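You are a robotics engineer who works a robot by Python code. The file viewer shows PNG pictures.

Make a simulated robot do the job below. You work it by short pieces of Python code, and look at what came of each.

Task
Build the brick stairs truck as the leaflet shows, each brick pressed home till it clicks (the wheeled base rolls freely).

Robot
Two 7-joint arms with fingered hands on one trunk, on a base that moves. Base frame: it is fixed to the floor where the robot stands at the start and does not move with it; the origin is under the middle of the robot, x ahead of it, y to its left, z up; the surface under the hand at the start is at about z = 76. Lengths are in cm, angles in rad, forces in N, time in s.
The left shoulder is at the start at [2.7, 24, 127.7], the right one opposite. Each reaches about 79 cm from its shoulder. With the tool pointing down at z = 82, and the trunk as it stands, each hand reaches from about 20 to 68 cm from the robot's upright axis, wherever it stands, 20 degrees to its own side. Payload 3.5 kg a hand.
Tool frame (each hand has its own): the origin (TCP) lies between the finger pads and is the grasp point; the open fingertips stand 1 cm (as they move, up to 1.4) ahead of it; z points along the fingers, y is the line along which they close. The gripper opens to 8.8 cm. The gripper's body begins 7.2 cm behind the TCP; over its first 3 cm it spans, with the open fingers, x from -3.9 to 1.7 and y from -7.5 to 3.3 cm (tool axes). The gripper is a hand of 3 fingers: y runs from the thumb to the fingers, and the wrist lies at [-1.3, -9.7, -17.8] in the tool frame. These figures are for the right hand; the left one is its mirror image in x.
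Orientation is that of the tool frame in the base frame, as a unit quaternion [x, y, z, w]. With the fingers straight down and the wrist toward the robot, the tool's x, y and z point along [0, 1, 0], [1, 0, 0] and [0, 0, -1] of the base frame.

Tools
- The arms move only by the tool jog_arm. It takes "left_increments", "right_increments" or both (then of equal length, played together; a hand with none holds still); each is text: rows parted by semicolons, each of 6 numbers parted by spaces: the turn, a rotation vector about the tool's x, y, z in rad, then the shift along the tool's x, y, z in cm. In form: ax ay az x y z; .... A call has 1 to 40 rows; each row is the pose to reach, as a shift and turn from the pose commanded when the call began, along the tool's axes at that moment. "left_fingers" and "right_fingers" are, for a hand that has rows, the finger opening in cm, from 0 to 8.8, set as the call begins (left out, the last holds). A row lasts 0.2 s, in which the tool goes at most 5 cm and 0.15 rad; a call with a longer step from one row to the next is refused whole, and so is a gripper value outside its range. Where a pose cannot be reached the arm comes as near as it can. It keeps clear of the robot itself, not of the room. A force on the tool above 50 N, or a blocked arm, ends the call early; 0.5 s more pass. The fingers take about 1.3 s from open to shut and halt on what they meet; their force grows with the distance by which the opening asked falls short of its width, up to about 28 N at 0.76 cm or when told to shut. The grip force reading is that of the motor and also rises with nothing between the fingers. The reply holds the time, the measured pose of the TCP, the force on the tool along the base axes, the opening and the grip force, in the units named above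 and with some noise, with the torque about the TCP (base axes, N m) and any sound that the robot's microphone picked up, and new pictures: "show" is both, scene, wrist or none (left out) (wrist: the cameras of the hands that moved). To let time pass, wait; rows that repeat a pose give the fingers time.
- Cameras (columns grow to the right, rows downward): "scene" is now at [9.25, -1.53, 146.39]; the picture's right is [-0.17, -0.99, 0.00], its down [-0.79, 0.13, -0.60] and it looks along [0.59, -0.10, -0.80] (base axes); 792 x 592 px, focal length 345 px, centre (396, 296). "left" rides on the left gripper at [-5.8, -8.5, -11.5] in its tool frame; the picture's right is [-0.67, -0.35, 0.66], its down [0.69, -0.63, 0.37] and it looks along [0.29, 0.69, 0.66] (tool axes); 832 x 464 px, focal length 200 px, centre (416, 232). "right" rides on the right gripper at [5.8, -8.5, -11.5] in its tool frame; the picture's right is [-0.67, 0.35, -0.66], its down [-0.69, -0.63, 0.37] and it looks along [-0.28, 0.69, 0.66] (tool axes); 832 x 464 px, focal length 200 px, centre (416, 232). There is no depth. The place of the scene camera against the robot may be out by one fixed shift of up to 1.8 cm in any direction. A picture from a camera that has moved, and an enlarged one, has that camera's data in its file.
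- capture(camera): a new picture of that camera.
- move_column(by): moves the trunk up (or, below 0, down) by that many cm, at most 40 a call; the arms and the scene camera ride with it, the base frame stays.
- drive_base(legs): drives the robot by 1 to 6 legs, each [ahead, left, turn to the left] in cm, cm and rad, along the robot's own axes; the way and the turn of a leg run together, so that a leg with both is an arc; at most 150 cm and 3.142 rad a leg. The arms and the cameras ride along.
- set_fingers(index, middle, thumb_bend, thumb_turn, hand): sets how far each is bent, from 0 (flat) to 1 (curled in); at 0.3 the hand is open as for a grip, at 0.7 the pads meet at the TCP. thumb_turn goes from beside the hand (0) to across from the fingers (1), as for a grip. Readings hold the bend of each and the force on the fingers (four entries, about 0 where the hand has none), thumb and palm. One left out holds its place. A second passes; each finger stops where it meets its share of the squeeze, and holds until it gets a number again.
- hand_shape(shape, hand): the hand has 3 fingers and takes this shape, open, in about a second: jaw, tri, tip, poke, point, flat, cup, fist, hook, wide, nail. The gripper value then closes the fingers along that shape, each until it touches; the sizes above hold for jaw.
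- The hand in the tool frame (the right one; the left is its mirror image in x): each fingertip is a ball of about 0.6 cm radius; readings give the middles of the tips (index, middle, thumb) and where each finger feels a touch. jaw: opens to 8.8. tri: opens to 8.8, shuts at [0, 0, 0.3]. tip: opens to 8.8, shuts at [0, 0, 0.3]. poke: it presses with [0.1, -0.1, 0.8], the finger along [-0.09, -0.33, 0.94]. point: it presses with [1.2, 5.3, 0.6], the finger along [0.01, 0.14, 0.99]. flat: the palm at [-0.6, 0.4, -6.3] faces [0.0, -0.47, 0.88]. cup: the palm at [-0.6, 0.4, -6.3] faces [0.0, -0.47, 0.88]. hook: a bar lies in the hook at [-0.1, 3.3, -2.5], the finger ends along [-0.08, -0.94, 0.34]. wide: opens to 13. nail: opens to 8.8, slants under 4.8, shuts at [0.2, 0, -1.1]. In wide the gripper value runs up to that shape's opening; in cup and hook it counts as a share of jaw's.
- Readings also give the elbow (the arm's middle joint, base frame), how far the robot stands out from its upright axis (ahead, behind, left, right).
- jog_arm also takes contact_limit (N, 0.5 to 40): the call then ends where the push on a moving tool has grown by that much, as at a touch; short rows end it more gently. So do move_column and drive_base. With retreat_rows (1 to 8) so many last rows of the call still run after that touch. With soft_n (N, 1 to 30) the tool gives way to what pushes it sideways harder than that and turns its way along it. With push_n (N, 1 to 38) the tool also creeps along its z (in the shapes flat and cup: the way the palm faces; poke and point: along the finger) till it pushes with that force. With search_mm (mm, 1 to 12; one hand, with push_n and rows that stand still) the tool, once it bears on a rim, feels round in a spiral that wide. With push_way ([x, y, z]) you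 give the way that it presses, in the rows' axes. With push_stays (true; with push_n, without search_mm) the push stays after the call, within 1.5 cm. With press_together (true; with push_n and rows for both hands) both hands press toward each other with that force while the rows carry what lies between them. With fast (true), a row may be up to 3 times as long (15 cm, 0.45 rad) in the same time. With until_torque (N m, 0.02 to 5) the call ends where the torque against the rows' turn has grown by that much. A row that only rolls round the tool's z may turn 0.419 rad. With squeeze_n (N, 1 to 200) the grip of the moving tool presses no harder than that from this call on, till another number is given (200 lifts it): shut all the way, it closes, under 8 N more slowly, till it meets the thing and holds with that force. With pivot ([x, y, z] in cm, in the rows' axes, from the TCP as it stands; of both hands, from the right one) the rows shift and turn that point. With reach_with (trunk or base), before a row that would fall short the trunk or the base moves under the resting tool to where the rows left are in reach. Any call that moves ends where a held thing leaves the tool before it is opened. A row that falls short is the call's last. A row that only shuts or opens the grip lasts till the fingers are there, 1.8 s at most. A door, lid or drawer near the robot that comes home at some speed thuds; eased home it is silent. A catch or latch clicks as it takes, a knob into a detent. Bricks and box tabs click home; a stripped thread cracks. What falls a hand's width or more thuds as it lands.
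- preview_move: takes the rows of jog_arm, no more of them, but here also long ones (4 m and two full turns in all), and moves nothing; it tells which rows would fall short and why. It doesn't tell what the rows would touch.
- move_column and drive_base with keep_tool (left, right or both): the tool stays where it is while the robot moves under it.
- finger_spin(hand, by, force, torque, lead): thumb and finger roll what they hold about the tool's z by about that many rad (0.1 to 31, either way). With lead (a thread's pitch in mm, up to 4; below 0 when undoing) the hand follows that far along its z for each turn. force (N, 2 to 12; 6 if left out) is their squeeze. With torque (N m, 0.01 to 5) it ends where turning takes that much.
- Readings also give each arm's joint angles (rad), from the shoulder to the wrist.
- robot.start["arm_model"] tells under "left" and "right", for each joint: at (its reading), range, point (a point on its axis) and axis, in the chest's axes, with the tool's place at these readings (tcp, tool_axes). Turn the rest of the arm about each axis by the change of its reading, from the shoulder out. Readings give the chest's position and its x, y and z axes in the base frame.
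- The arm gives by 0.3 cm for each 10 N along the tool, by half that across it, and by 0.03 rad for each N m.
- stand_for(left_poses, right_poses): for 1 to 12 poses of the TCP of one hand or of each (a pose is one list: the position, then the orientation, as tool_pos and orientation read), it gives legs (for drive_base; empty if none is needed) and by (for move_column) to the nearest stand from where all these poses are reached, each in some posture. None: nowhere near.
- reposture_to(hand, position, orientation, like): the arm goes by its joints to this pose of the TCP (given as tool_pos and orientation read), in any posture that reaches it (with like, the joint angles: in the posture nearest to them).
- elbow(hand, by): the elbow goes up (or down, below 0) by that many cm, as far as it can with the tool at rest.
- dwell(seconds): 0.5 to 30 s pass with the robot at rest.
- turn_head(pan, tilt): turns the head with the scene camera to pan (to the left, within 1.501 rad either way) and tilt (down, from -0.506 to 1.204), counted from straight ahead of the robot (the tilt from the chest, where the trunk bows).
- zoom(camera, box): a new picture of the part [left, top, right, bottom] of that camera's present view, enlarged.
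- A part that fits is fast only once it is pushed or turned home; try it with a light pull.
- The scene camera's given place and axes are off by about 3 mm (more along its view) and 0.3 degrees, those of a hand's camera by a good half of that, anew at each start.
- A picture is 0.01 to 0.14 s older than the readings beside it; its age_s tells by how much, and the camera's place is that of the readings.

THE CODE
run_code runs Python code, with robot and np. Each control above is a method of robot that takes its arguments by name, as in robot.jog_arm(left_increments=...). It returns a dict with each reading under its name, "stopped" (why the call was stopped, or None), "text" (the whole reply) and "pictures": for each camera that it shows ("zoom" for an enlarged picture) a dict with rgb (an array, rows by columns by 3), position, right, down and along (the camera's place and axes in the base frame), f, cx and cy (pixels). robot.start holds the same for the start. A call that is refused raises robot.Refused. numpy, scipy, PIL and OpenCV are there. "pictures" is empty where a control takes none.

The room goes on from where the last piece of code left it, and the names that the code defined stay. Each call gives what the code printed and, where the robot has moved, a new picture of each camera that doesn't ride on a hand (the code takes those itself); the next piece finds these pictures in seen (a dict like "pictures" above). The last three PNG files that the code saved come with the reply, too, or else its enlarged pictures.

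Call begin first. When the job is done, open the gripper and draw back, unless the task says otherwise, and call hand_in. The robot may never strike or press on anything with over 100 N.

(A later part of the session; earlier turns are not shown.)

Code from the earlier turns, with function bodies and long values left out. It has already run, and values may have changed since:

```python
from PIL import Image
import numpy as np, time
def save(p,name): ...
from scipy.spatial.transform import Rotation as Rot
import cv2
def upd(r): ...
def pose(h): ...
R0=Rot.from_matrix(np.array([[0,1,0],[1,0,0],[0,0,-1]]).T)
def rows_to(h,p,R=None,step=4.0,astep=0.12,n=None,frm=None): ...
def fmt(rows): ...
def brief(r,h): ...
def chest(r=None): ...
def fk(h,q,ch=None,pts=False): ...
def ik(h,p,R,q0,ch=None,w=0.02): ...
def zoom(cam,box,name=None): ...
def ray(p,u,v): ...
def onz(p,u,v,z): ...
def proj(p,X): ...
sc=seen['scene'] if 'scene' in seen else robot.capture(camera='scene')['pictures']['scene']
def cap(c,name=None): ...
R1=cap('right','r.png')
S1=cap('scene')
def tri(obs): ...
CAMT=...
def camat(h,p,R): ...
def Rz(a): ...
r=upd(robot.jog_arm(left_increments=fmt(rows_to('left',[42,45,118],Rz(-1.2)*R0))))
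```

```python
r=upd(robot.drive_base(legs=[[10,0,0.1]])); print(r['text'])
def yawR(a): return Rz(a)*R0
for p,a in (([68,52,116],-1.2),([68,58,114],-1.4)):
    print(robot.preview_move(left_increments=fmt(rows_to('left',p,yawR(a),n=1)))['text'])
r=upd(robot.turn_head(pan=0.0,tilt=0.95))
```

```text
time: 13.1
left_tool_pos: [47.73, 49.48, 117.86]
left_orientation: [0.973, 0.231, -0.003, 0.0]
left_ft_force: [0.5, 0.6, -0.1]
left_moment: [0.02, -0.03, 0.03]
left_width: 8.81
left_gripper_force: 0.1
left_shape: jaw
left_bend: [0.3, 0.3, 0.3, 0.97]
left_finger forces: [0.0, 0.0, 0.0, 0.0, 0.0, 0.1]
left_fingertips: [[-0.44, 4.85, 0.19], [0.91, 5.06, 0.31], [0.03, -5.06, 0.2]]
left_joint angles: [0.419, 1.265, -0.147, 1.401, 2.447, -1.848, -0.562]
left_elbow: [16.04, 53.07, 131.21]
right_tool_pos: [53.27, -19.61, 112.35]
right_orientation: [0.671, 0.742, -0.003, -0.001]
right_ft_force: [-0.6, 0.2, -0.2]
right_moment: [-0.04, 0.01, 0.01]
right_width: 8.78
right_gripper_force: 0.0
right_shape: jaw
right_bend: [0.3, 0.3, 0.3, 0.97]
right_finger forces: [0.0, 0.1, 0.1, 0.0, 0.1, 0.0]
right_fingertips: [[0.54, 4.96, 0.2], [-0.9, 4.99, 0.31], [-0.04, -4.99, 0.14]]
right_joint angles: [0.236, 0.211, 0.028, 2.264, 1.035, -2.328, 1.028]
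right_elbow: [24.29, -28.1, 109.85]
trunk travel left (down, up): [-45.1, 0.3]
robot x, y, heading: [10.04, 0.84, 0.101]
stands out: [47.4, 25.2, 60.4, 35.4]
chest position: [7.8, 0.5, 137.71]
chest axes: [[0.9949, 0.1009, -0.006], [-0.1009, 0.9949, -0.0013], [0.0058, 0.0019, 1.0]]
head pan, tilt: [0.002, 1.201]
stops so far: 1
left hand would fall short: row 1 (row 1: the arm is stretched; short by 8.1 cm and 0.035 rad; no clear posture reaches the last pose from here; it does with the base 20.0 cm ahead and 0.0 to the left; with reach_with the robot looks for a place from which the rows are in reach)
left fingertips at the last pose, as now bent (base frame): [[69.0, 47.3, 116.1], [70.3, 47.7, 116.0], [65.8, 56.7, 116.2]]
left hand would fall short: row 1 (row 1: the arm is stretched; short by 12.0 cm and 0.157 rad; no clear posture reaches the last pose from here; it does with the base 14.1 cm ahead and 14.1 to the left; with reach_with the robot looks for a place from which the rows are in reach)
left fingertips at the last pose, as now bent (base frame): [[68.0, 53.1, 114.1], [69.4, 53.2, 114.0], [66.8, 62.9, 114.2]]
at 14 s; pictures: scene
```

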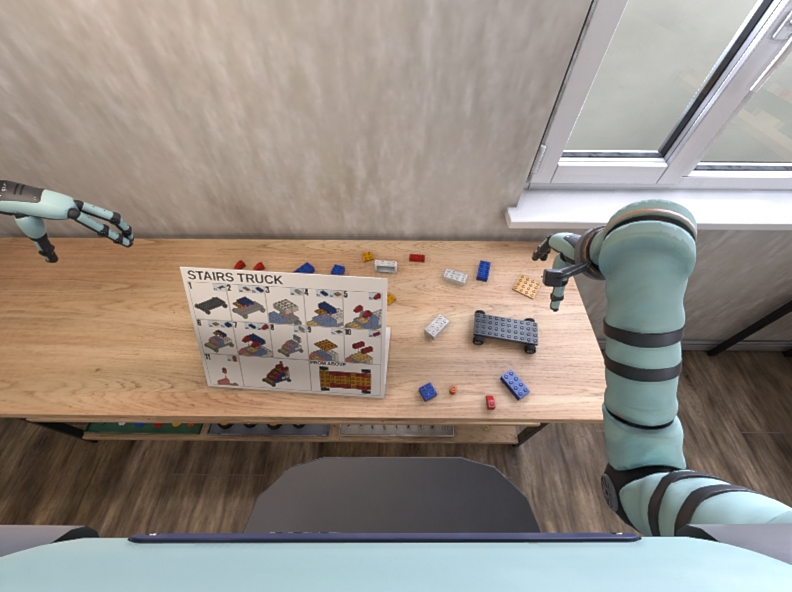

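```python
for p,a in (([70,45,115],-0.3),([72,42,114],0.0),([66,48,115],-0.6)):
    print(robot.preview_move(left_increments=fmt(rows_to('left',p,yawR(a),n=1)))['text'])
r=upd(robot.jog_arm(left_increments=fmt(rows_to('left',[70,45,115],yawR(-0.3))))); print(brief(r,'left'),r['left_joint angles'],r['left_elbow'])
L3=cap('left','l.png')
```

```text
every row is in reach
left fingertips at the last pose, as now bent (base frame): [[74.8, 43.2, 114.8], [75.3, 44.5, 114.7], [65.5, 46.6, 114.9]]
every row is in reach
left fingertips at the last pose, as now bent (base frame): [[77.1, 41.6, 113.8], [77.2, 43.0, 113.7], [67.2, 42.2, 113.9]]
every row is in reach
left fingertips at the last pose, as now bent (base frame): [[70.0, 45.0, 114.8], [70.9, 46.1, 114.7], [62.1, 51.0, 114.9]]
left t=16.3 pos=[70.36, 44.96, 115.1] F=[-0.1, 0.4, -0.5] M=[0.0, 0.02, 0.01] w=8.81 g=0.1 stop=None [1.033, 0.785, -0.475, 0.737, 1.613, -1.314, -0.124] [33.04, 42.2, 130.88]
at 16 s; pictures: scene, l.png
```

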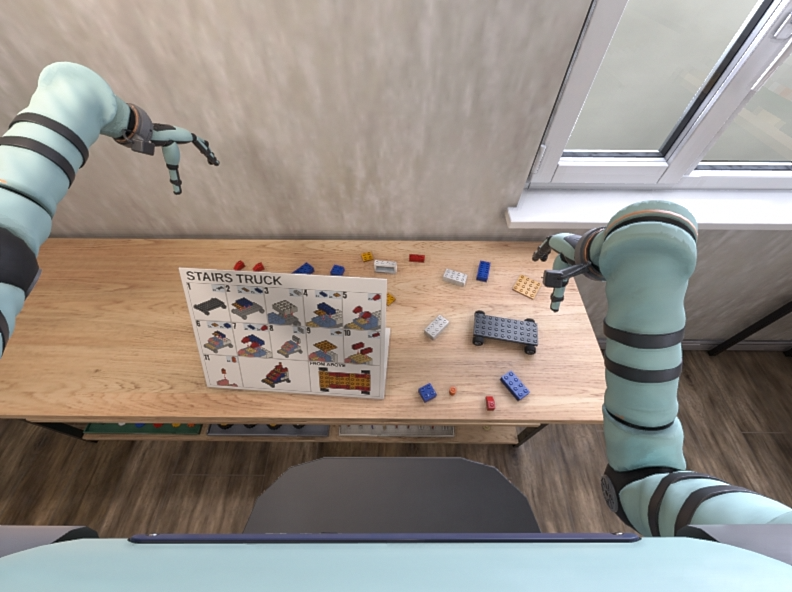

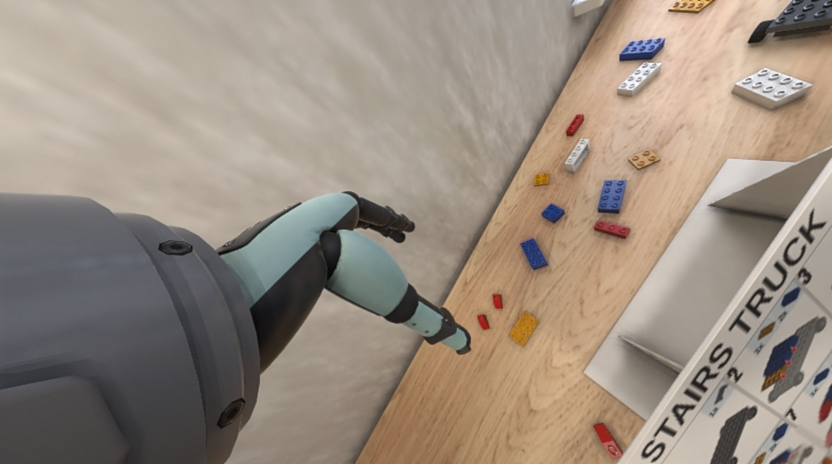

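```python
def ortho(p,xr,yr,z,s=10,grid=5,img=None):
    # image: up = +x, left = +y
    H=int((xr[1]-xr[0])*s); W=int((yr[1]-yr[0])*s)
    X=xr[1]-(np.arange(H)+.5)/s; Y=yr[1]-(np.arange(W)+.5)/s
    XX,YY=np.meshgrid(X,Y,indexing='ij')
    uv=proj(p,np.c_[XX.ravel(),YY.ravel(),np.full(XX.size,z)]).astype(np.float32)
    o=cv2.remap(np.ascontiguousarray(p['rgb'].astype(np.uint8)),uv[:,0].reshape(H,W)-.5,uv[:,1].reshape(H,W)-.5,cv2.INTER_CUBIC)
    if grid:
        for x in np.arange(np.ceil(xr[0]/grid)*grid,xr[1],grid):
            v=int((xr[1]-x)*s); cv2.line(o,(0,v),(12,v),(0,0,0),1); cv2.putText(o,'%g'%x,(14,v+4),0,0.4,(0,0,0),1)
            for y in np.arange(np.ceil(yr[0]/grid)*grid,yr[1],grid):
                cv2.drawMarker(o,(int((yr[1]-y)*s),v),(0,120,0),0,5,1)
        for y in np.arange(np.ceil(yr[0]/grid)*grid,yr[1],grid):
            u=int((yr[1]-y)*s); cv2.line(o,(u,0),(u,10),(0,0,0),1); cv2.putText(o,'%g'%y,(u-8,22),0,0.4,(0,0,0),1)
    return o
def sv(a,n): Image.fromarray(a).save(n)
Z3=zoom('left',[440,90,760,470-6],'z1.png')
sv(ortho(Z3,(50,98),(-5,65),77,s=14),'o1.png')
Z4=zoom('scene',[400,235,580,425],'z2.png')
sv(ortho(Z4,(42,100),(-45,10),77,s=14),'o2.png')
```

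```text
at 16 s; pictures: o1.png, z2.png, o2.png
```

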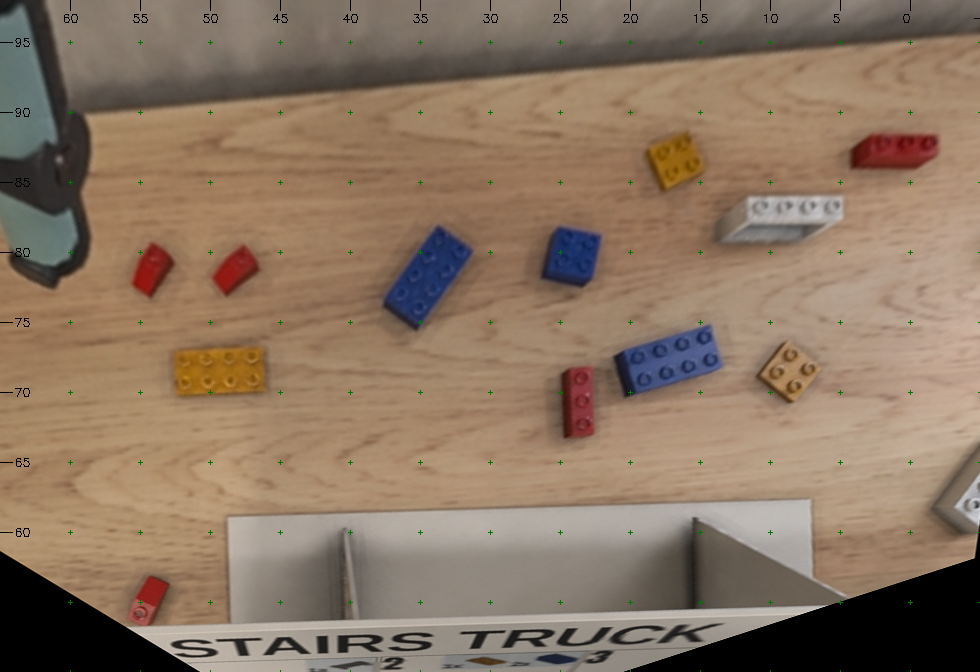

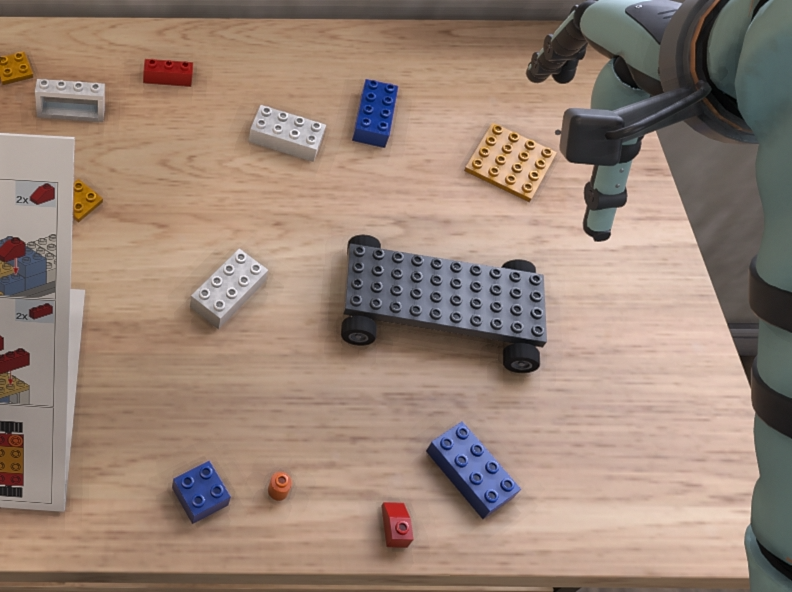

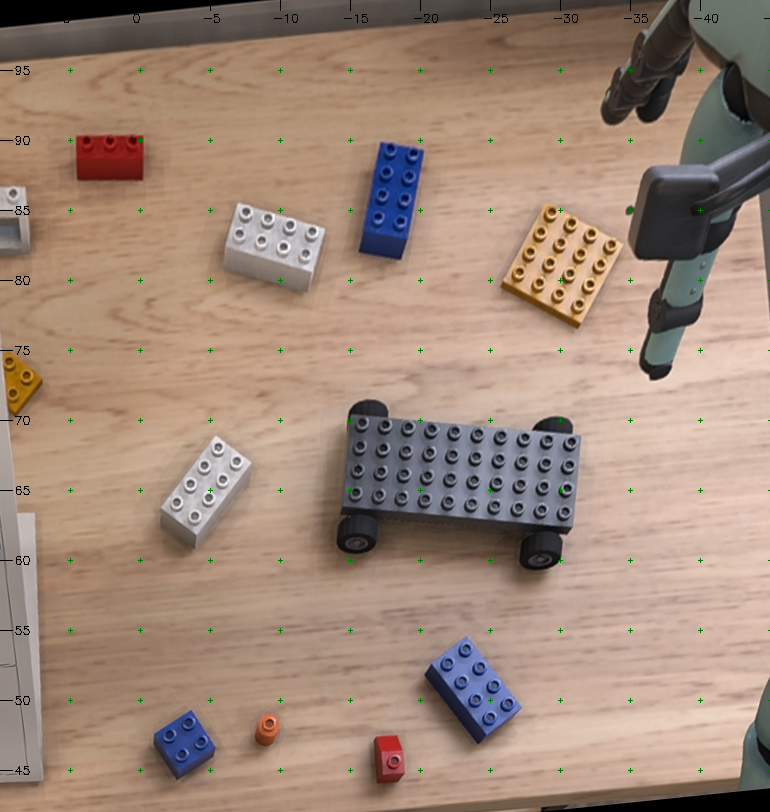

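```python
def go(h,p,R=None,step=4.0,astep=0.12,**kw):
    rows=rows_to(h,p,R,step,astep)
    assert len(rows)<=40
    r=upd(robot.jog_arm(**{h+'_increments':fmt(rows)},**kw))
    if r['stopped'] or 'out of reach' in r['text']: print('!!',r['stopped'],[l for l in r['text'].split('\n') if 'reach' in l or 'stopped' in l])
    return r
r=go('left',[48,22,118],yawR(0.0)); print(brief(r,'left'),r['left_joint angles'],r['left_elbow'])
def P7(p,R): return list(map(float,p))+list(map(float,R.as_quat()))
for p,a in (([87,1.5,77.5],0),([86.5,17,77.5],0.4),([82,10,79],0),([82,10,79],1.57),([85,-18,77.5],0),([65,-22,79],0),([71.5,49,77],-1.57)):
    for h in ('right','left'):
        r=robot.stand_for(**{h+'_poses':[P7(p,yawR(a))]}); print(p,a,h,r['text'])
```

```text
left t=18.7 pos=[48.01, 21.83, 117.61] F=[-0.7, 0.0, -0.6] M=[0.0, -0.03, 0.0] w=8.81 g=0.0 stop=None [0.766, 1.019, -0.73, 2.342, 1.365, -1.908, 1.754] [25.54, 48.58, 128.85]
[87, 1.5, 77.5] 0 right legs: [[7.5, 7.5, 0.0]]
by: -40.0
[87, 1.5, 77.5] 0 left legs: [[7.5, -15.0, 0.0]]
by: -40.0
[86.5, 17, 77.5] 0.4 right legs: [[7.5, 7.5, 0.0], [0.0, 0.0, 0.262]]
by: -40.0
[86.5, 17, 77.5] 0.4 left legs: [[7.5, -7.5, 0.0]]
by: -40.0
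[82, 10, 79] 0 right legs: [[7.5, 7.5, 0.0]]
by: -40.0
[82, 10, 79] 0 left legs: [[7.5, 0.0, 0.0]]
by: -40.0
[82, 10, 79] 1.57 right legs: [[7.5, 7.5, 0.0], [0.0, 0.0, 0.262]]
by: -40.0
[82, 10, 79] 1.57 left legs: [[7.5, -7.5, 0.0], [0.0, 0.0, -0.262]]
by: -40.0
[85, -18, 77.5] 0 right legs: [[7.5, 0.0, 0.0]]
by: -40.0
[85, -18, 77.5] 0 left legs: [[7.5, -15.0, 0.0], [0.0, 0.0, -0.262]]
by: -40.0
[65, -22, 79] 0 right legs: []
by: -20.0
[65, -22, 79] 0 left legs: [[7.5, -7.5, 0.0]]
by: -40.0
[71.5, 49, 77] -1.57 right legs: [[7.5, 45.0, 0.0], [0.0, 0.0, 0.262]]
by: -40.0
[71.5, 49, 77] -1.57 left legs: [[7.5, 22.5, 0.0]]
by: -40.0
at 19 s; pictures: scene
```

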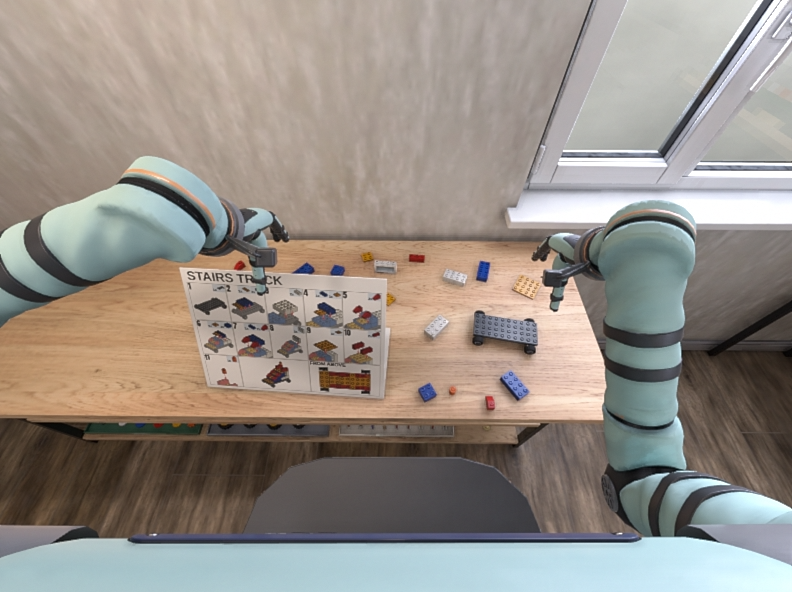

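```python
r=upd(robot.drive_base(legs=[[0,-24,0]])); print(r['robot x, y, heading'],r['stopped'],r['left_tool_pos'],r['right_tool_pos'],r['left_elbow'])
CH=[]
def logch(r):
    x,y,th=r['robot x, y, heading']; c=Rz(-th).apply(np.array(r['chest position'])-[x,y,0]); A=Rz(-th).as_matrix()@np.array(r['chest axes']).T
    pitch=-np.arcsin(A[2,0]); CH.append((c[2],c[0],pitch)); print('chest',np.round(c,2),'pitch %.3f'%pitch,r['trunk travel left (down, up)'],r['stands out'],'L',r['left_tool_pos'],r['left_elbow'],'R',r['right_tool_pos'],r['right_elbow'],r['stopped'])
logch(r)
r=upd(robot.move_column(by=-10)); logch(r)
r=upd(robot.move_column(by=-8)); logch(r)
```

```text
[12.31, -23.45, 0.1] None [50.5, -1.88, 117.8] [55.44, -43.61, 112.45] [28.05, 24.8, 128.79]
chest [-2.6600e+00 -1.0000e-01  1.3774e+02] pitch 0.002 [-45.2, 0.3] [47.1, 25.1, 53.0, 35.8] L [50.5, -1.88, 117.8] [28.05, 24.8, 128.79] R [55.44, -43.61, 112.45] [26.66, -51.91, 110.05] None
chest [ -1.8    0.31 127.71] pitch 0.031 [-35.2, 10.3] [47.1, 25.0, 54.0, 31.6] L [50.47, -1.5, 107.82] [29.2, 26.21, 123.35] R [55.28, -43.25, 102.57] [26.95, -48.88, 99.14] None
chest [5.000e-02 1.900e-01 1.196e+02] pitch 0.092 [-27.2, 18.3] [47.0, 25.0, 54.2, 35.4] L [50.46, -1.6, 99.87] [30.81, 27.0, 116.92] R [55.37, -43.45, 94.64] [27.89, -51.59, 90.92] None
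at 24 s; pictures: scene
```

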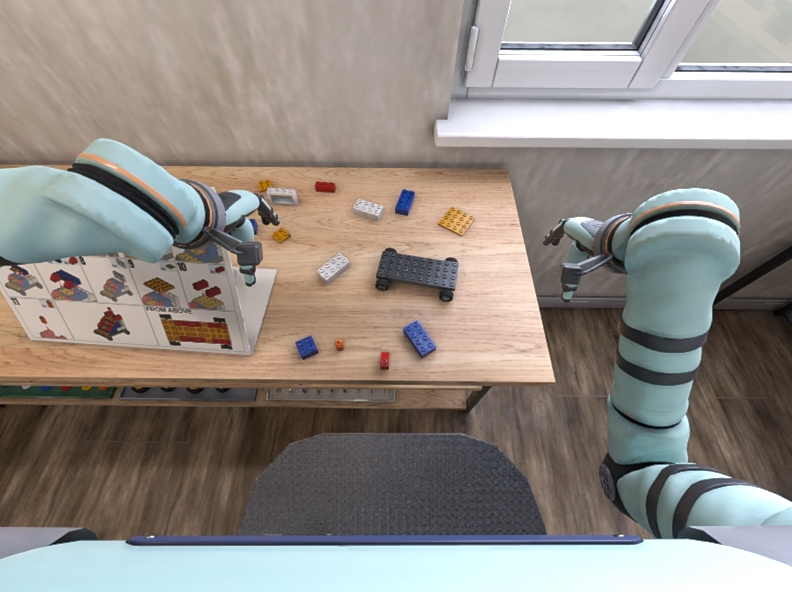

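```python
for k in range(3):
    r=upd(robot.move_column(by=-8,keep_tool='both')); logch(r)
    if r['stopped']: break
print(r['left_joint angles'],r['right_joint angles'])
```

```text
chest [  1.82   0.17 114.4 ] pitch 0.148 [-22.1, 23.3] [47.0, 25.0, 53.4, 42.9] L [50.39, -1.66, 99.81] [33.45, 25.23, 106.61] R [55.26, -43.3, 94.54] [34.1, -57.45, 89.03] None
chest [  2.23   0.19 113.17] pitch 0.162 [-20.9, 24.5] [47.0, 25.0, 49.2, 46.4] L [50.45, -1.64, 99.66] [35.27, 21.0, 99.22] R [55.26, -43.29, 94.52] [35.47, -60.37, 90.3] None
chest [  2.24   0.18 113.17] pitch 0.162 [-20.9, 24.5] [47.0, 25.0, 49.1, 46.4] L [50.46, -1.65, 99.62] [35.27, 21.0, 99.22] R [55.28, -43.29, 94.49] [35.47, -60.37, 90.3] None
[0.855, 0.808, -0.298, 2.517, 2.115, -2.822, 2.299] [0.485, 0.593, 0.005, 2.499, 1.817, -2.829, 1.868]
at 29 s; pictures: scene
```

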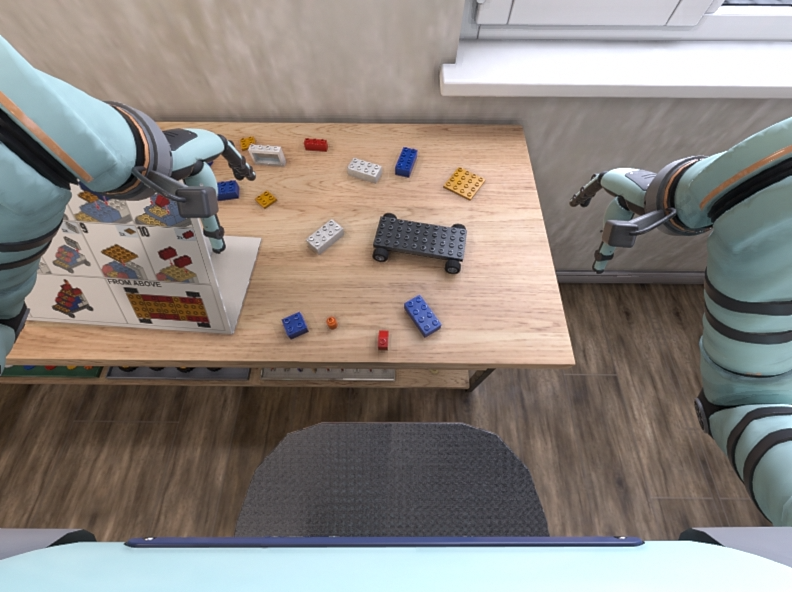

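```python
SZ0=zoom('scene',[355,195,485,292],'z1.png')
r=go('right',[62,-30,93],yawR(0)); 
r=go('right',[64,-27,87],yawR(0)); print(brief(r,'right'),r['right_joint angles'],r['right_elbow'])
R2=cap('right','r.png')
def zoom_at(cam,X,half,name=None,full=None):
    p=full or cap(cam); uv=proj(p,X)[0]; H,W=p['rgb'].shape[:2]
    hw=half; hh=half*H/W
    u=np.clip(uv[0],hw,W-hw); v=np.clip(uv[1],hh,H-hh)
    return zoom(cam,[u-hw,v-hh,u+hw,v+hh],name)
RZ=zoom_at('right',[65,-22,79],150,'z2.png',R2)
```

```text
right t=31.5 pos=[64.05, -26.92, 87.26] F=[-0.5, 0.6, 0.4] M=[0.01, -0.01, -0.01] w=8.75 g=0.0 stop=None [0.89, 0.513, -0.703, 1.969, 1.119, -2.224, 1.888] [44.81, -53.7, 94.4]
at 31 s; pictures: scene, z1.png, r.png, z2.png
```

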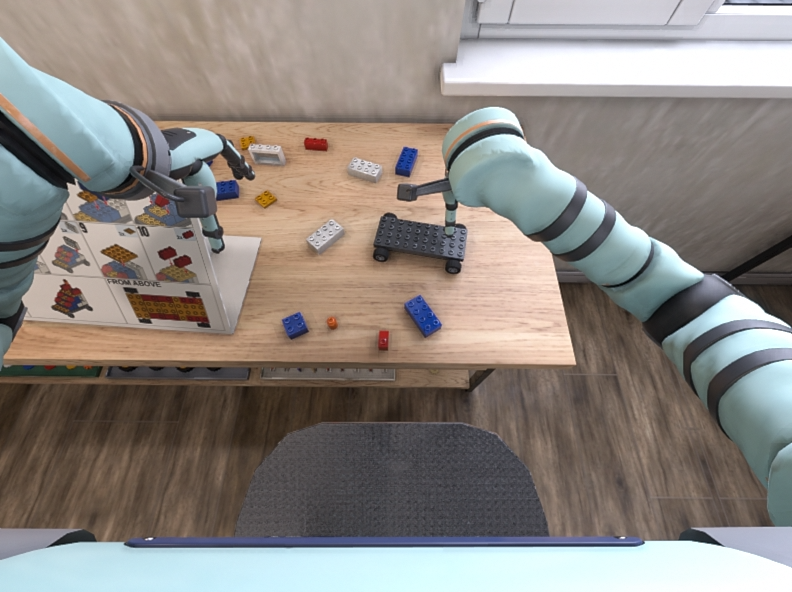

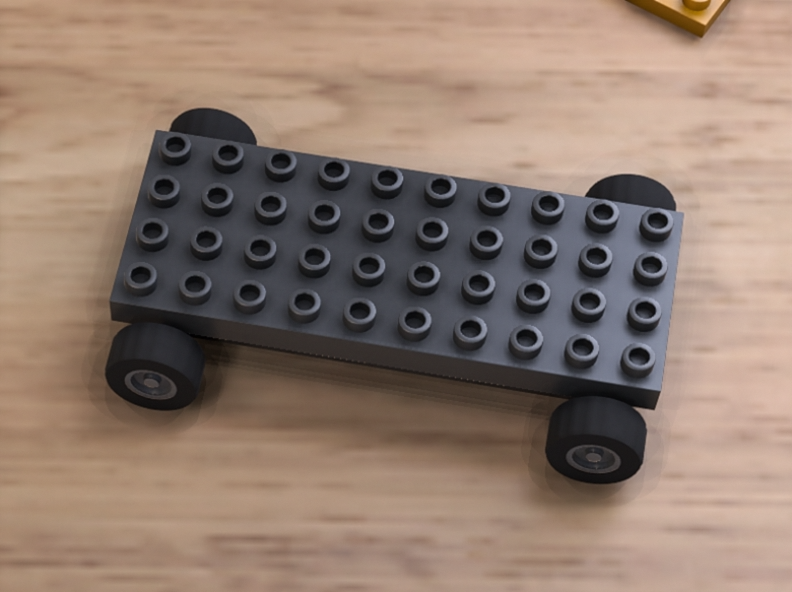

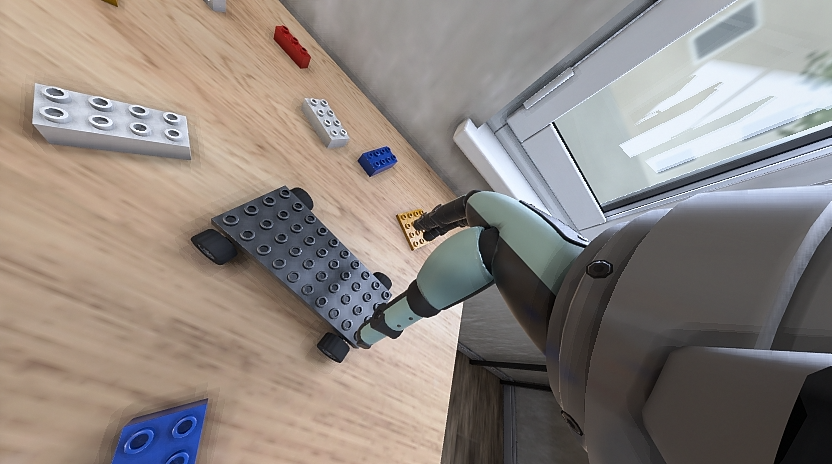

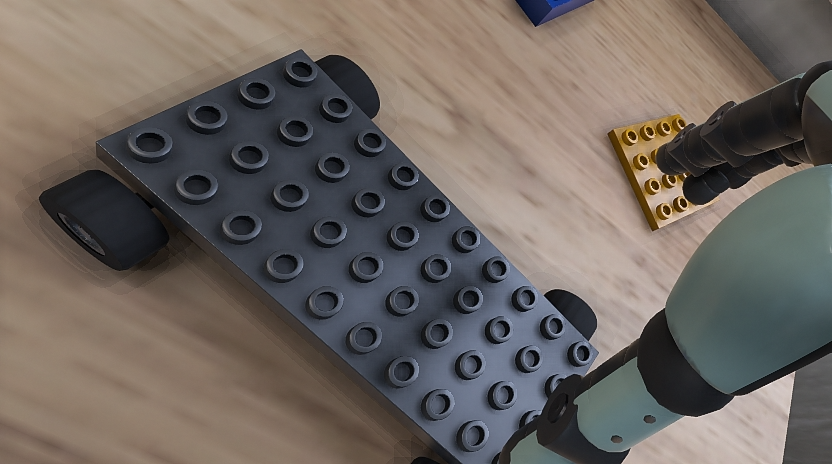

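```python
lib=r'''
import numpy as np, cv2
from scipy.spatial.transform import Rotation as Rot
from scipy.spatial import ConvexHull
from scipy.optimize import least_squares
from scipy.ndimage import map_coordinates, gaussian_filter
G=dict(p=1.6,ro=0.48,ri=0.30,hs=0.36,gap=0.01,hb=1.92,hp=0.64)
def T4(R,t):
    T=np.eye(4); T[:3,:3]=R.as_matrix() if isinstance(R,Rot) else R; T[:3,3]=t; return T
def Txyz(x,y,z,a=0): return T4(Rot.from_rotvec([0,0,a]),[x,y,z])
def Texp(v): return T4(Rot.from_rotvec(v[3:6]),v[:3])
def Tlog(T): return np.r_[T[:3,3],Rot.from_matrix(T[:3,:3]).as_rotvec()]
def inv(T):
    o=np.eye(4); o[:3,:3]=T[:3,:3].T; o[:3,3]=-T[:3,:3].T@T[:3,3]; return o
def ap(T,P): return np.asarray(P)@T[:3,:3].T+T[:3,3]
def camT(p):
    M=np.c_[p['right'],p['down'],p['along']]; u,_,vt=np.linalg.svd(M); return T4(u@vt,np.array(p['position'],float))
def pj(p,Pc): return np.c_[p['cx']+p['f']*Pc[:,0]/Pc[:,2],p['cy']+p['f']*Pc[:,1]/Pc[:,2]]
class Piece:
    def __init__(s,nx,ny,h,kind='box',lip=0.36,bottom=True):
        s.nx,s.ny,s.h,s.kind=nx,ny,h,kind; p=G['p']; a=nx*p/2-G['gap']; b=ny*p/2-G['gap']; s.a,s.b=a,b
        s.studs=[((i-(nx-1)/2)*p,(j-(ny-1)/2)*p) for i in range(nx) for j in range(ny)]
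        prof=[(-a,0),(a,0),(a,h),(-a,h)]
        if kind=='slope': prof=[(-a,0),(a,0),(a,h),(0,h),(-a,lip)]; s.studs=s.studs[1:]
        P=[];T=[];K=[]
        def seg(A,B,k):
            A=np.array(A,float);B=np.array(B,float); L=np.linalg.norm(B-A); n=max(2,int(L/0.16))
            for t in (np.arange(n)+.5)/n: P.append(A+(B-A)*t); T.append((B-A)/L); K.append(k)
        def circ(x,y,z,r,k,n=16):
            for t in (np.arange(n)+.5)*2*np.pi/n: P.append([x+r*np.cos(t),y+r*np.sin(t),z]); T.append([-np.sin(t),np.cos(t),0]); K.append(k)
        s.cyl=[(x,y,G['ro'],h,h+G['hs']) for x,y in s.studs]
        if kind=='round':
            s.planes=None; s.cyl.append((0,0,a,0,h)); circ(0,0,h,a,0,40); circ(0,0,0,a,1,40)
            s.V=np.array([(a*np.cos(t),a*np.sin(t),z) for t in np.linspace(0,6.28,16) for z in (0,h)])
        else:
            s.V=np.array([(x,y,z) for x,z in prof for y in (-b,b)]); s.planes=np.unique(np.round(ConvexHull(s.V).equations,6),axis=0)
            for k,(x,z) in enumerate(prof):
                x2,z2=prof[(k+1)%len(prof)]
                if z>0 or bottom: seg((x,-b,z),(x,b,z),0 if z>0 else 1)
                if z+z2>0 or bottom:
                    for y in (-b,b): seg((x,y,z),(x2,y,z2),0 if z+z2>0 else 1)
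        for x,y in s.studs:
            circ(x,y,h+G['hs'],G['ro'],2); circ(x,y,h+G['hs'],G['ri'],3,12); circ(x,y,h,G['ro'],4)
        s.P=np.array(P);s.T=np.array(T);s.K=np.array(K)
    def blocks(s,C,P):
        # C camera, P points (object frame): is the segment P->C blocked by this piece
        D=C-P; L=np.linalg.norm(D,axis=1); D=D/L[:,None]; out=np.zeros(len(P),bool); e=0.012
        if s.planes is not None:
            n=s.planes[:,:3]; d=s.planes[:,3]+e; num=-(P@n.T+d); den=D@n.T
            den=np.where(np.abs(den)<1e-9,1e-9,den); t=num/den
            t0=np.where(den<0,t,-1e9).max(1); t1=np.where(den>0,t,1e9).min(1); out|=(t1>np.maximum(t0,0))&(t0<L)
        c=np.array(s.cyl); ox=P[:,0,None]-c[:,0]; oy=P[:,1,None]-c[:,1]; A=(D[:,0]**2+D[:,1]**2)[:,None]+1e-12
        B=ox*D[:,0,None]+oy*D[:,1,None]; Cc=ox**2+oy**2-(c[:,2]-e)**2; disc=B*B-A*Cc; sq=np.sqrt(np.maximum(disc,0))
        ta=(-B-sq)/A; tb=(-B+sq)/A; dz=np.where(np.abs(D[:,2])<1e-9,1e-9,D[:,2])[:,None]
        z0=(c[:,3]+e-P[:,2,None])/dz; z1=(c[:,4]-e-P[:,2,None])/dz
        lo=np.maximum(np.maximum(ta,np.minimum(z0,z1)),0); hi=np.minimum(tb,np.maximum(z0,z1))
        return out|((disc>0)&(hi>lo)).any(1)
def caps_block(C,P,caps):
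    out=np.zeros(len(P),bool); D=P-C; L=np.linalg.norm(D,axis=1); D=D/L[:,None]
    for A,B,r in caps:
        n=max(1,int(np.linalg.norm(B-A)/(r*0.5)))
        for t in np.linspace(0,1,n+1):
            X=A+(B-A)*t-C; s=D@X; out|=((X@X-s*s)<r*r)&(s<L+r*0.5)
    return out
def grads(p,sig):
    k=('g',sig)
    if k not in p:
        im=np.log(p['rgb'].astype(np.float32)+20)
        im=cv2.GaussianBlur(im,(0,0),sig); p[k]=(cv2.Sobel(im,cv2.CV_32F,1,0,ksize=3)/8,cv2.Sobel(im,cv2.CV_32F,0,1,ksize=3)/8)
    return p[k]
def samp(im,uv):
    sh=uv.shape[:-1]; q=(uv.reshape(-1,2)-0.5).astype(np.float32); n=len(q); m=-n%1000
    q=np.r_[q,np.zeros((m,2),np.float32)].reshape(-1,1000,2)
    o=cv2.remap(im,q[...,0].copy(),q[...,1].copy(),cv2.INTER_LINEAR,borderMode=cv2.BORDER_REPLICATE)
    return o.reshape(-1,im.shape[2])[:n].reshape(*sh,-1)
def visible(p,Tc,pc,To,occ=(),caps=(),kinds=(0,1,2,3,4)):
    W=ap(To,pc.P); C=Tc[:3,3]; Pc=ap(inv(Tc),W); uv=pj(p,Pc); H,Wd=p['rgb'].shape[:2]
    ok=(Pc[:,2]>1)&(uv[:,0]>6)&(uv[:,0]<Wd-6)&(uv[:,1]>6)&(uv[:,1]<H-6)&np.isin(pc.K,kinds)
    for q,Tq in [(pc,To)]+list(occ):
        i=np.where(ok)[0]
        if len(i)==0: break
        Ti=inv(Tq); ok[i[q.blocks(ap(Ti,C),ap(Ti,W[i]))]]=False
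    if len(caps):
        i=np.where(ok)[0]; ok[i[caps_block(C,W[i],caps)]]=False
    return np.where(ok)[0]
def normals(p,Tco,P,T):
    uv=pj(p,ap(Tco,P)); t=pj(p,ap(Tco,P+T*0.01))-uv; t/=np.linalg.norm(t,axis=1)[:,None]+1e-12
    return uv,np.c_[-t[:,1],t[:,0]]
def find_edges(p,Tco,pc,idx,rng,sig=1.0,thr=0.006):
    P=pc.P[idx]; uv,n=normals(p,Tco,P,pc.T[idx]); scale=p['f']/ap(Tco,P)[:,2]
    R=np.maximum(rng*scale,2.0); s=np.linspace(-1,1,25)[None,:]*R[:,None]
    pts=uv[:,None,:]+s[...,None]*n[:,None,:]; gx,gy=grads(p,sig); a=samp(gx,pts); b=samp(gy,pts)
    gn=np.linalg.norm(a*n[:,None,0,None]+b*n[:,None,1,None],axis=2); gt=np.linalg.norm(-a*n[:,None,1,None]+b*n[:,None,0,None],axis=2)
    pk=np.zeros_like(gn,bool); pk[:,1:-1]=(gn[:,1:-1]>=gn[:,:-2])&(gn[:,1:-1]>gn[:,2:])
    sc=np.where(pk&(gn>1.6*gt)&(gn>thr),np.sqrt(gn)*np.exp(-0.5*(s/R[:,None]*1.3)**2),0); k=sc.argmax(1); ii=np.arange(len(k)); ok=sc[ii,k]>0
    k=np.clip(k,1,23); y0,y1,y2=gn[ii,k-1],gn[ii,k],gn[ii,k+1]; d=0.5*(y0-y2)/(y0-2*y1+y2-1e-9)
    off=s[ii,k]+np.clip(d,-1,1)*R/12; w=np.minimum(1,y1/0.04)**0.5
    return dict(P=P[ok],n=n[ok],q=(uv+off[:,None]*n)[ok],w=w[ok],scale=scale[ok],K=pc.K[idx][ok],ntot=len(idx),idx=idx[ok])
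def resid(p,Tco,m): return ((pj(p,ap(Tco,m['P']))-m['q'])*m['n']).sum(1)/m['scale']
def fit(scene,x0,rngs=(0.25,0.15,0.08,0.05,0.04),prior=None,kinds=(0,1,2,3,4),thr=0.006):
    """scene(x)-> list of (pic,Tcam,piece,Tobj,occluders,capsules)"""
    x=np.array(x0,float)
    for rng in rngs:
        M=[]
        for p,Tc,pc,To,occ,caps in scene(x):
            idx=visible(p,Tc,pc,To,occ,caps,kinds)
            M.append(find_edges(p,inv(Tc)@To,pc,idx,rng,1.0 if rng<0.12 else 1.5,thr) if len(idx) else None)
        def rs(x): return np.concatenate([resid(p,inv(Tc)@To,m) for (p,Tc,pc,To,_,_),m in zip(scene(x),M) if m is not None])
        w0=np.concatenate([m['w'] for m in M if m is not None]); c=max(rng/3,0.015)
        for it in range(4):
            r=rs(x); J=np.stack([(rs(x+1e-4*e)-r)/1e-4 for e in np.eye(len(x))],1); w=w0**2/(1+(r/c)**2)/0.05**2
            H=J.T@(J*w[:,None]); g=J.T@(w*r)
            if prior is not None: pw=1/np.array(prior,float)**2; H=H+np.diag(pw); g=g+pw*(x-np.array(x0))
            x=x-np.linalg.solve(H+1e-6*np.eye(len(x)),g)
    r=rs(x); nt=sum(m['ntot'] for m in M if m is not None)
    return x,dict(rms=float(np.sqrt(np.mean(r**2))),inl=float((np.abs(r)<0.025).sum()/nt),n=nt,sd=np.sqrt(np.diag(np.linalg.inv(H+1e-6*np.eye(len(x))))),M=M)
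def score(p,Tco,pc,idx,sig):
    uv,n=normals(p,Tco,pc.P[idx],pc.T[idx]); gx,gy=grads(p,sig); a=samp(gx,uv); b=samp(gy,uv)
    gn=np.linalg.norm(a*n[:,0,None]+b*n[:,1,None],axis=1); gt=np.linalg.norm(-a*n[:,1,None]+b*n[:,0,None],axis=1)
    return np.mean((gn-gt)/(gn+gt+0.03/sig))
def overlay(items,scale=1):
    p=items[0][0]; im=np.ascontiguousarray(p['rgb'].astype(np.uint8)).copy()
    if scale!=1: im=cv2.resize(im,None,fx=scale,fy=scale,interpolation=cv2.INTER_CUBIC)
    for p,Tc,pc,To,occ,caps in items:
        idx=visible(p,Tc,pc,To,occ,caps); uv=pj(p,ap(inv(Tc)@To,pc.P[idx]))*scale-0.5
        for u,v in uv: cv2.circle(im,(int(u*8),int(v*8)),8,(0,255,0),-1,cv2.LINE_AA,3)
    return im
'''
open('vis.py','w').write(lib); exec(lib)
BASE=Piece(10,4,0.64,bottom=False)
def pnp(p,P,uv,T0):
    Tc=camT(p); f=lambda x:(pj(p,ap(inv(Tc)@T0@Texp(x),P))-uv).ravel()
    s=least_squares(f,np.zeros(6)); return T0@Texp(s.x),np.abs(s.fun).max()
st=lambda i,j:[(i-4.5)*1.6,(j-1.5)*1.6,1.0]
T0=Txyz(65,-22,78,-1.65)
Ta,e=pnp(RZ,[st(0,0),st(0,1),st(0,2),st(0,3),st(8,0),st(9,3),st(4,0),st(5,3)],np.array([(150,142),(207,116),(257,91),(301,68),(472,435),(580,352),(325,300),(467,237)]),T0); print(Tlog(Ta),e)
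Tb,e=pnp(SZ0,[st(0,0),st(0,3),st(9,0),st(9,3)],np.array([(140,277),(175,146),(638,358),(656,222)]),T0); print(Tlog(Tb),e)
for p,T,n in ((RZ,Ta,'o1.png'),(SZ0,Tb,'o2.png')):
    scn=lambda x:[(p,camT(p),BASE,T@Texp(x),[],[])]
    x,info=fit(scn,np.zeros(6),rngs=(0.1,0.08,0.06,0.05)); print(np.round(Tlog(T@Texp(x)),3),info['rms'],info['inl'],info['sd'])
    sv(overlay(scn(x),1.5),n)
```

```text
[ 6.36168385e+01 -2.24283344e+01  7.83683105e+01  2.34452820e-02
 -1.12593777e-02 -1.66289070e+00] 1.2424688725477324
[ 6.45535703e+01 -2.21784387e+01  7.91039938e+01  7.45037654e-03
 -3.99742835e-03 -1.65987823e+00] 0.28415290199009746
[ 6.3555e+01 -2.2485e+01  7.8499e+01 -9.0000e-03  9.0000e-03 -1.6640e+00] 0.022959227153268313 0.6668625146886017 [0.00247834 0.00527487 0.01043892 0.00247952 0.00177937 0.00076216]
[ 6.4543e+01 -2.2199e+01  7.9165e+01 -2.0000e-03  1.0000e-03 -1.6620e+00] 0.020210124162065902 0.7422272470322216 [0.00274818 0.0181348  0.02409744 0.00179919 0.00183137 0.00124596]
at 31 s; pictures: o1.png, o2.png
```

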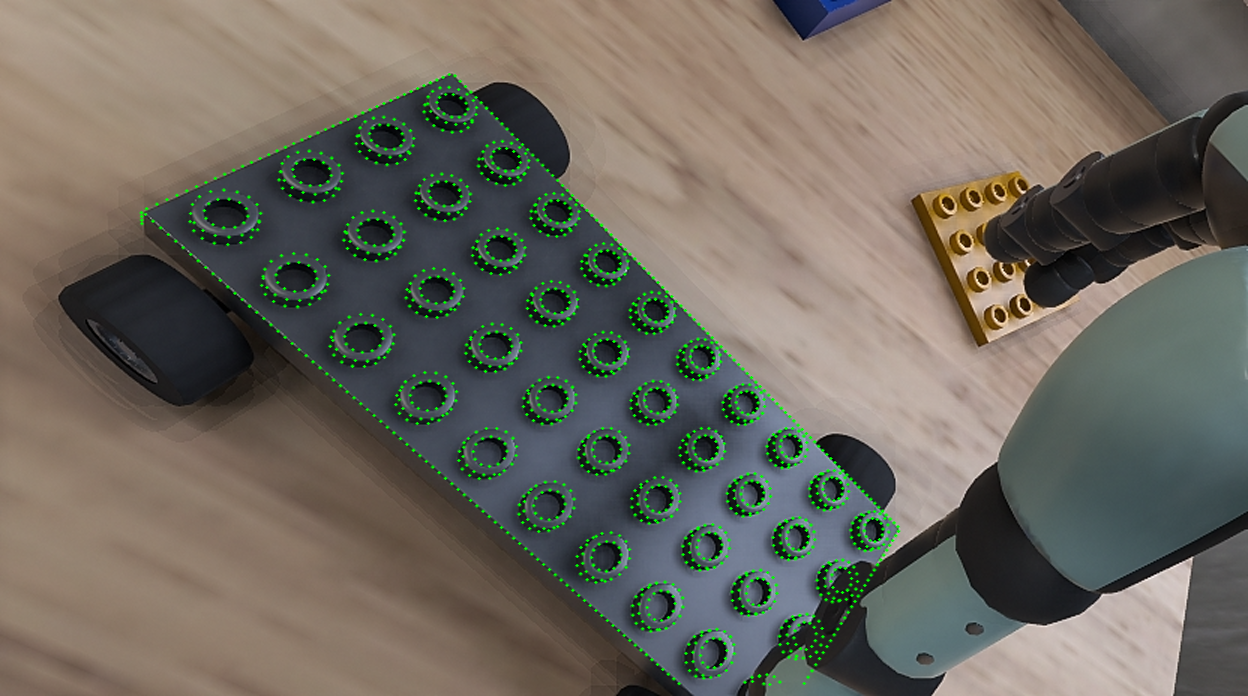

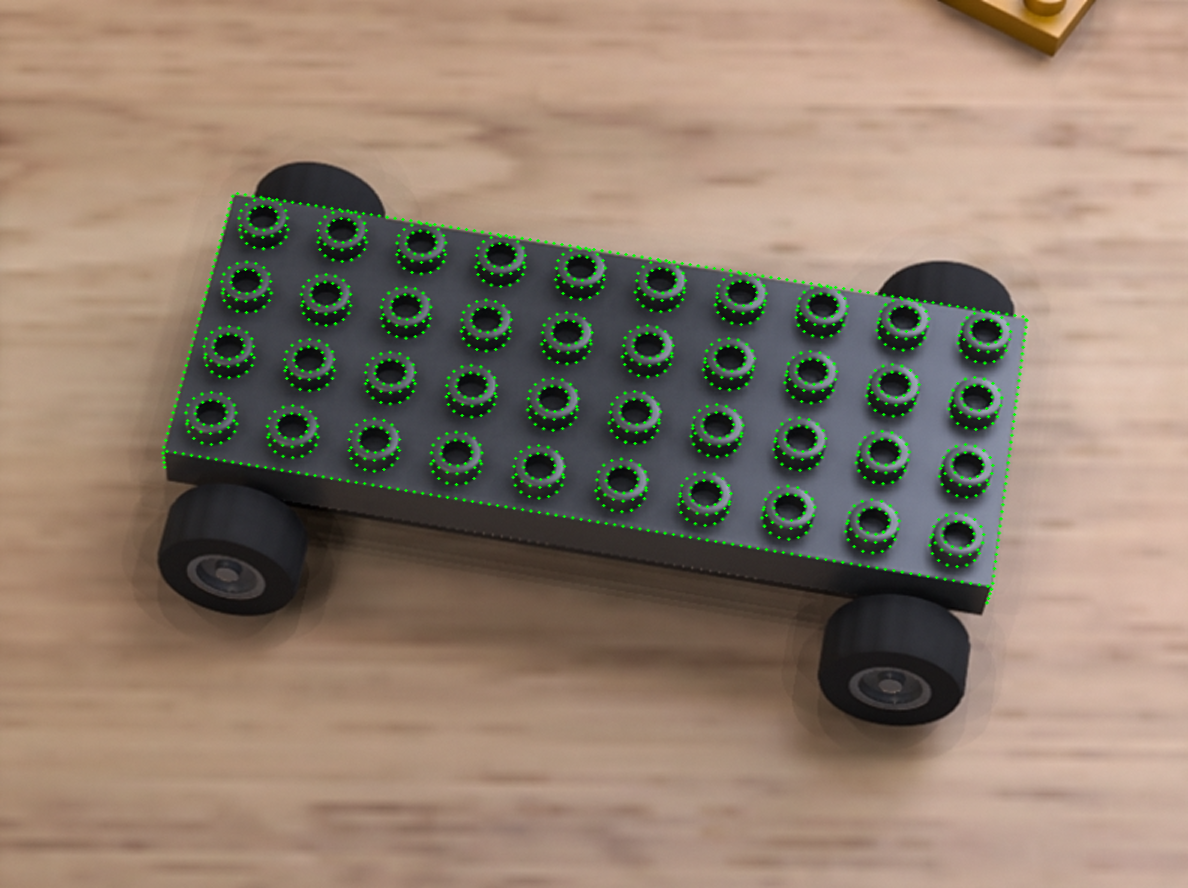

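```python
np.set_printoptions(suppress=True,precision=3,linewidth=160)
Z5=zoom('right',[200,175,340,253],'z1.png')
Z6=zoom('right',[20,65,210,171],'z2.png')
```

```text
at 31 s; pictures: z1.png, z2.png
```

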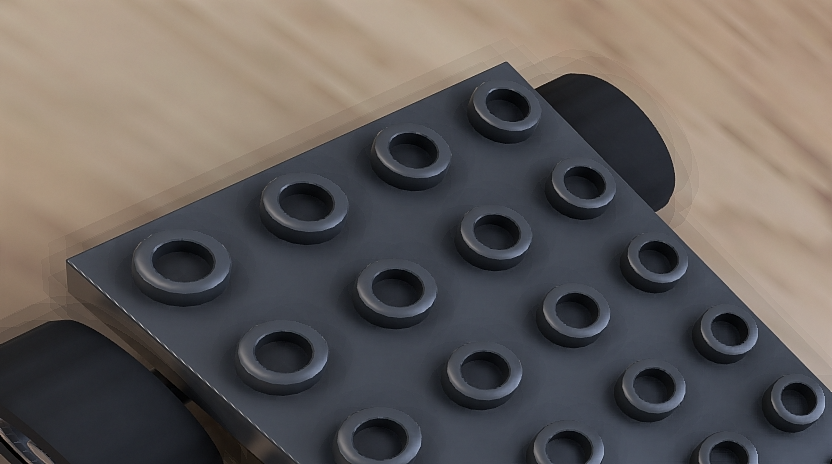

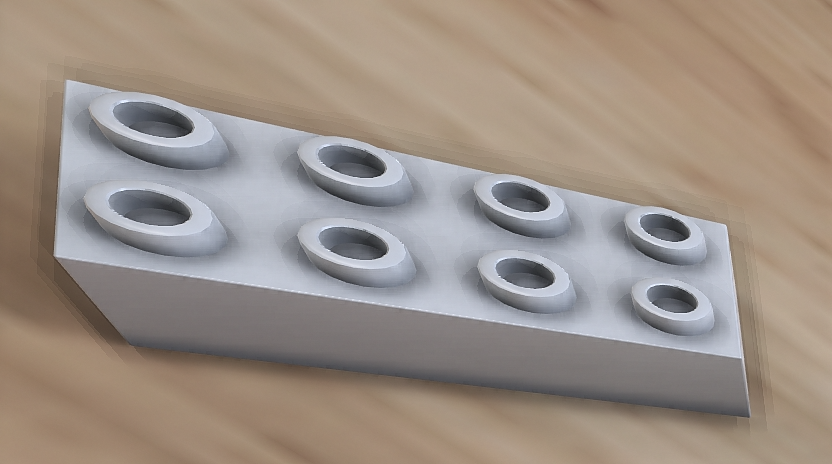

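```python
def geofit(items,pc,T,extra=False):
    # params: pose6, dro2,dz2, dri,dz3, dro4, gap, dh
    sc=np.array(pc.studs)
    def mod(P,K,g):
        P=P.copy(); c=sc[np.argmin(((P[:,None,:2]-sc[None])**2).sum(2),1)]; d=P[:,:2]-c; d/=np.linalg.norm(d,axis=1)[:,None]+1e-9
        for k,(dr,dz) in {2:(g[0],g[1]),3:(g[2],g[3]),4:(g[4],0)}.items():
            m=K==k; P[m,:2]+=d[m]*dr; P[m,2]+=dz
        m=K<2; P[m,0]*=1+g[5]/pc.a; P[m,1]*=1+g[5]/pc.b; P[m,2]+=g[6]*(P[m,2]/pc.h-1)
        return P
    x=np.zeros(13)
    import copy
    for rng in (0.08,0.06,0.05,0.04,0.04,0.03):
        q=copy.copy(pc); q.P=mod(pc.P,pc.K,x[6:]); M=[]
        for p in items:
            idx=visible(p,camT(p),pc,T@Texp(x[:6])); m=find_edges(p,inv(camT(p))@T@Texp(x[:6]),q,idx,rng); m['P0']=pc.P[m['idx']]; M.append(m)
        def f(x):
            out=[]
            for p,m in zip(items,M):
                m['P']=mod(m['P0'],m['K'],x[6:]); out.append(resid(p,inv(camT(p))@T@Texp(x[:6]),m)*m['w'])
            return np.r_[np.concatenate(out),x[6:]*0.05]
        s=least_squares(f,x,loss='cauchy',f_scale=0.012); x=s.x
    print('pose',Tlog(T@Texp(x[:6])),'\n ro,z %.3f %.3f ri,z %.3f %.3f rbase %.3f gap %.3f h %.3f'%(G['ro']+x[6],G['hs']+x[7],G['ri']+x[8],G['hs']+x[9],G['ro']+x[10],G['gap']-x[11],pc.h+x[12]),'rms',np.sqrt(np.mean(s.fun**2)))
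    return T@Texp(x[:6])
Ta=geofit([RZ,Z5],BASE,Txyz(63.555,-22.485,78.5,-1.664))
Tb=geofit([SZ0],BASE,Txyz(64.543,-22.199,79.165,-1.662))
B24=Piece(2,4,1.92)
a,b=B24.a,B24.b
P=[[-a,b,1.92],[a,b,1.92],[a,-b,1.92],[-a,-b,1.92],[a,b,0],[a,-b,0]]
# try both corner orders
best=None
for yaw in (0.9,0.9+np.pi,-0.6,2.5):
    T,e=pnp(Z6,P,np.array([(66,80),(54,257),(742,358),(727,225),(128,343),(750,417)]),Txyz(63,-5,76,yaw))
    print(Tlog(T),e)
    if best is None or e<best[1]: best=(T,e)
Tw=geofit([Z6],B24,best[0])
```

```text
pose [ 63.555 -22.484  78.497   0.002   0.001  -1.663] 
 ro,z 0.457 0.397 ri,z 0.299 0.398 rbase 0.479 gap 0.034 h 0.640 rms 0.013692801215254099
pose [ 64.528 -22.202  79.154   0.002  -0.001  -1.661] 
 ro,z 0.461 0.413 ri,z 0.285 0.414 rbase 0.468 gap 0.024 h 0.640 rms 0.01245442984525339
[62.812 -6.586 77.865 -0.804  1.672  1.058] 32.999795950446696
[62.812 -6.586 77.865 -0.804  1.672  1.058] 32.99978446732575
[62.812 -6.586 77.865 -0.804  1.672  1.058] 32.99979753853131
[62.812 -6.586 77.865 -0.804  1.672  1.058] 32.999791726688954
pose [62.766 -6.639 77.848 -0.791  1.659  1.07 ] 
 ro,z 0.480 0.360 ri,z 0.300 0.360 rbase 0.480 gap 0.003 h 1.880 rms 0.013458843524194053
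at 31 s; pictures: none, as the robot has not moved
```

```python
G.update(ro=0.465,ri=0.295,hs=0.40,gap=0.02)
BASE=Piece(10,4,0.64,bottom=False); B24=Piece(2,4,1.92)
a,b=B24.a,B24.b
P=np.array([[-a,b,1.92],[a,b,1.92],[a,-b,1.92],[-a,-b,1.92],[a,b,0],[a,-b,0]])*[-1,1,1]
T,e=pnp(Z6,P,np.array([(66,80),(54,257),(742,358),(727,225),(128,343),(750,417)]),Txyz(63,-5,76,0.9)); print(Tlog(T),e)
Tw=geofit([Z6],B24,T)
sv(overlay([(Z6,camT(Z6),B24,Tw,[],[])],1.3),'o1.png')
```

```text
[63.404 -4.879 75.856  0.005  0.005  0.92 ] 2.4422183524512775
pose [63.377 -4.969 75.965  0.001 -0.005  0.918] 
 ro,z 0.459 0.416 ri,z 0.295 0.415 rbase 0.472 gap 0.028 h 1.900 rms 0.009252466865931371
at 31 s; pictures: o1.png
```

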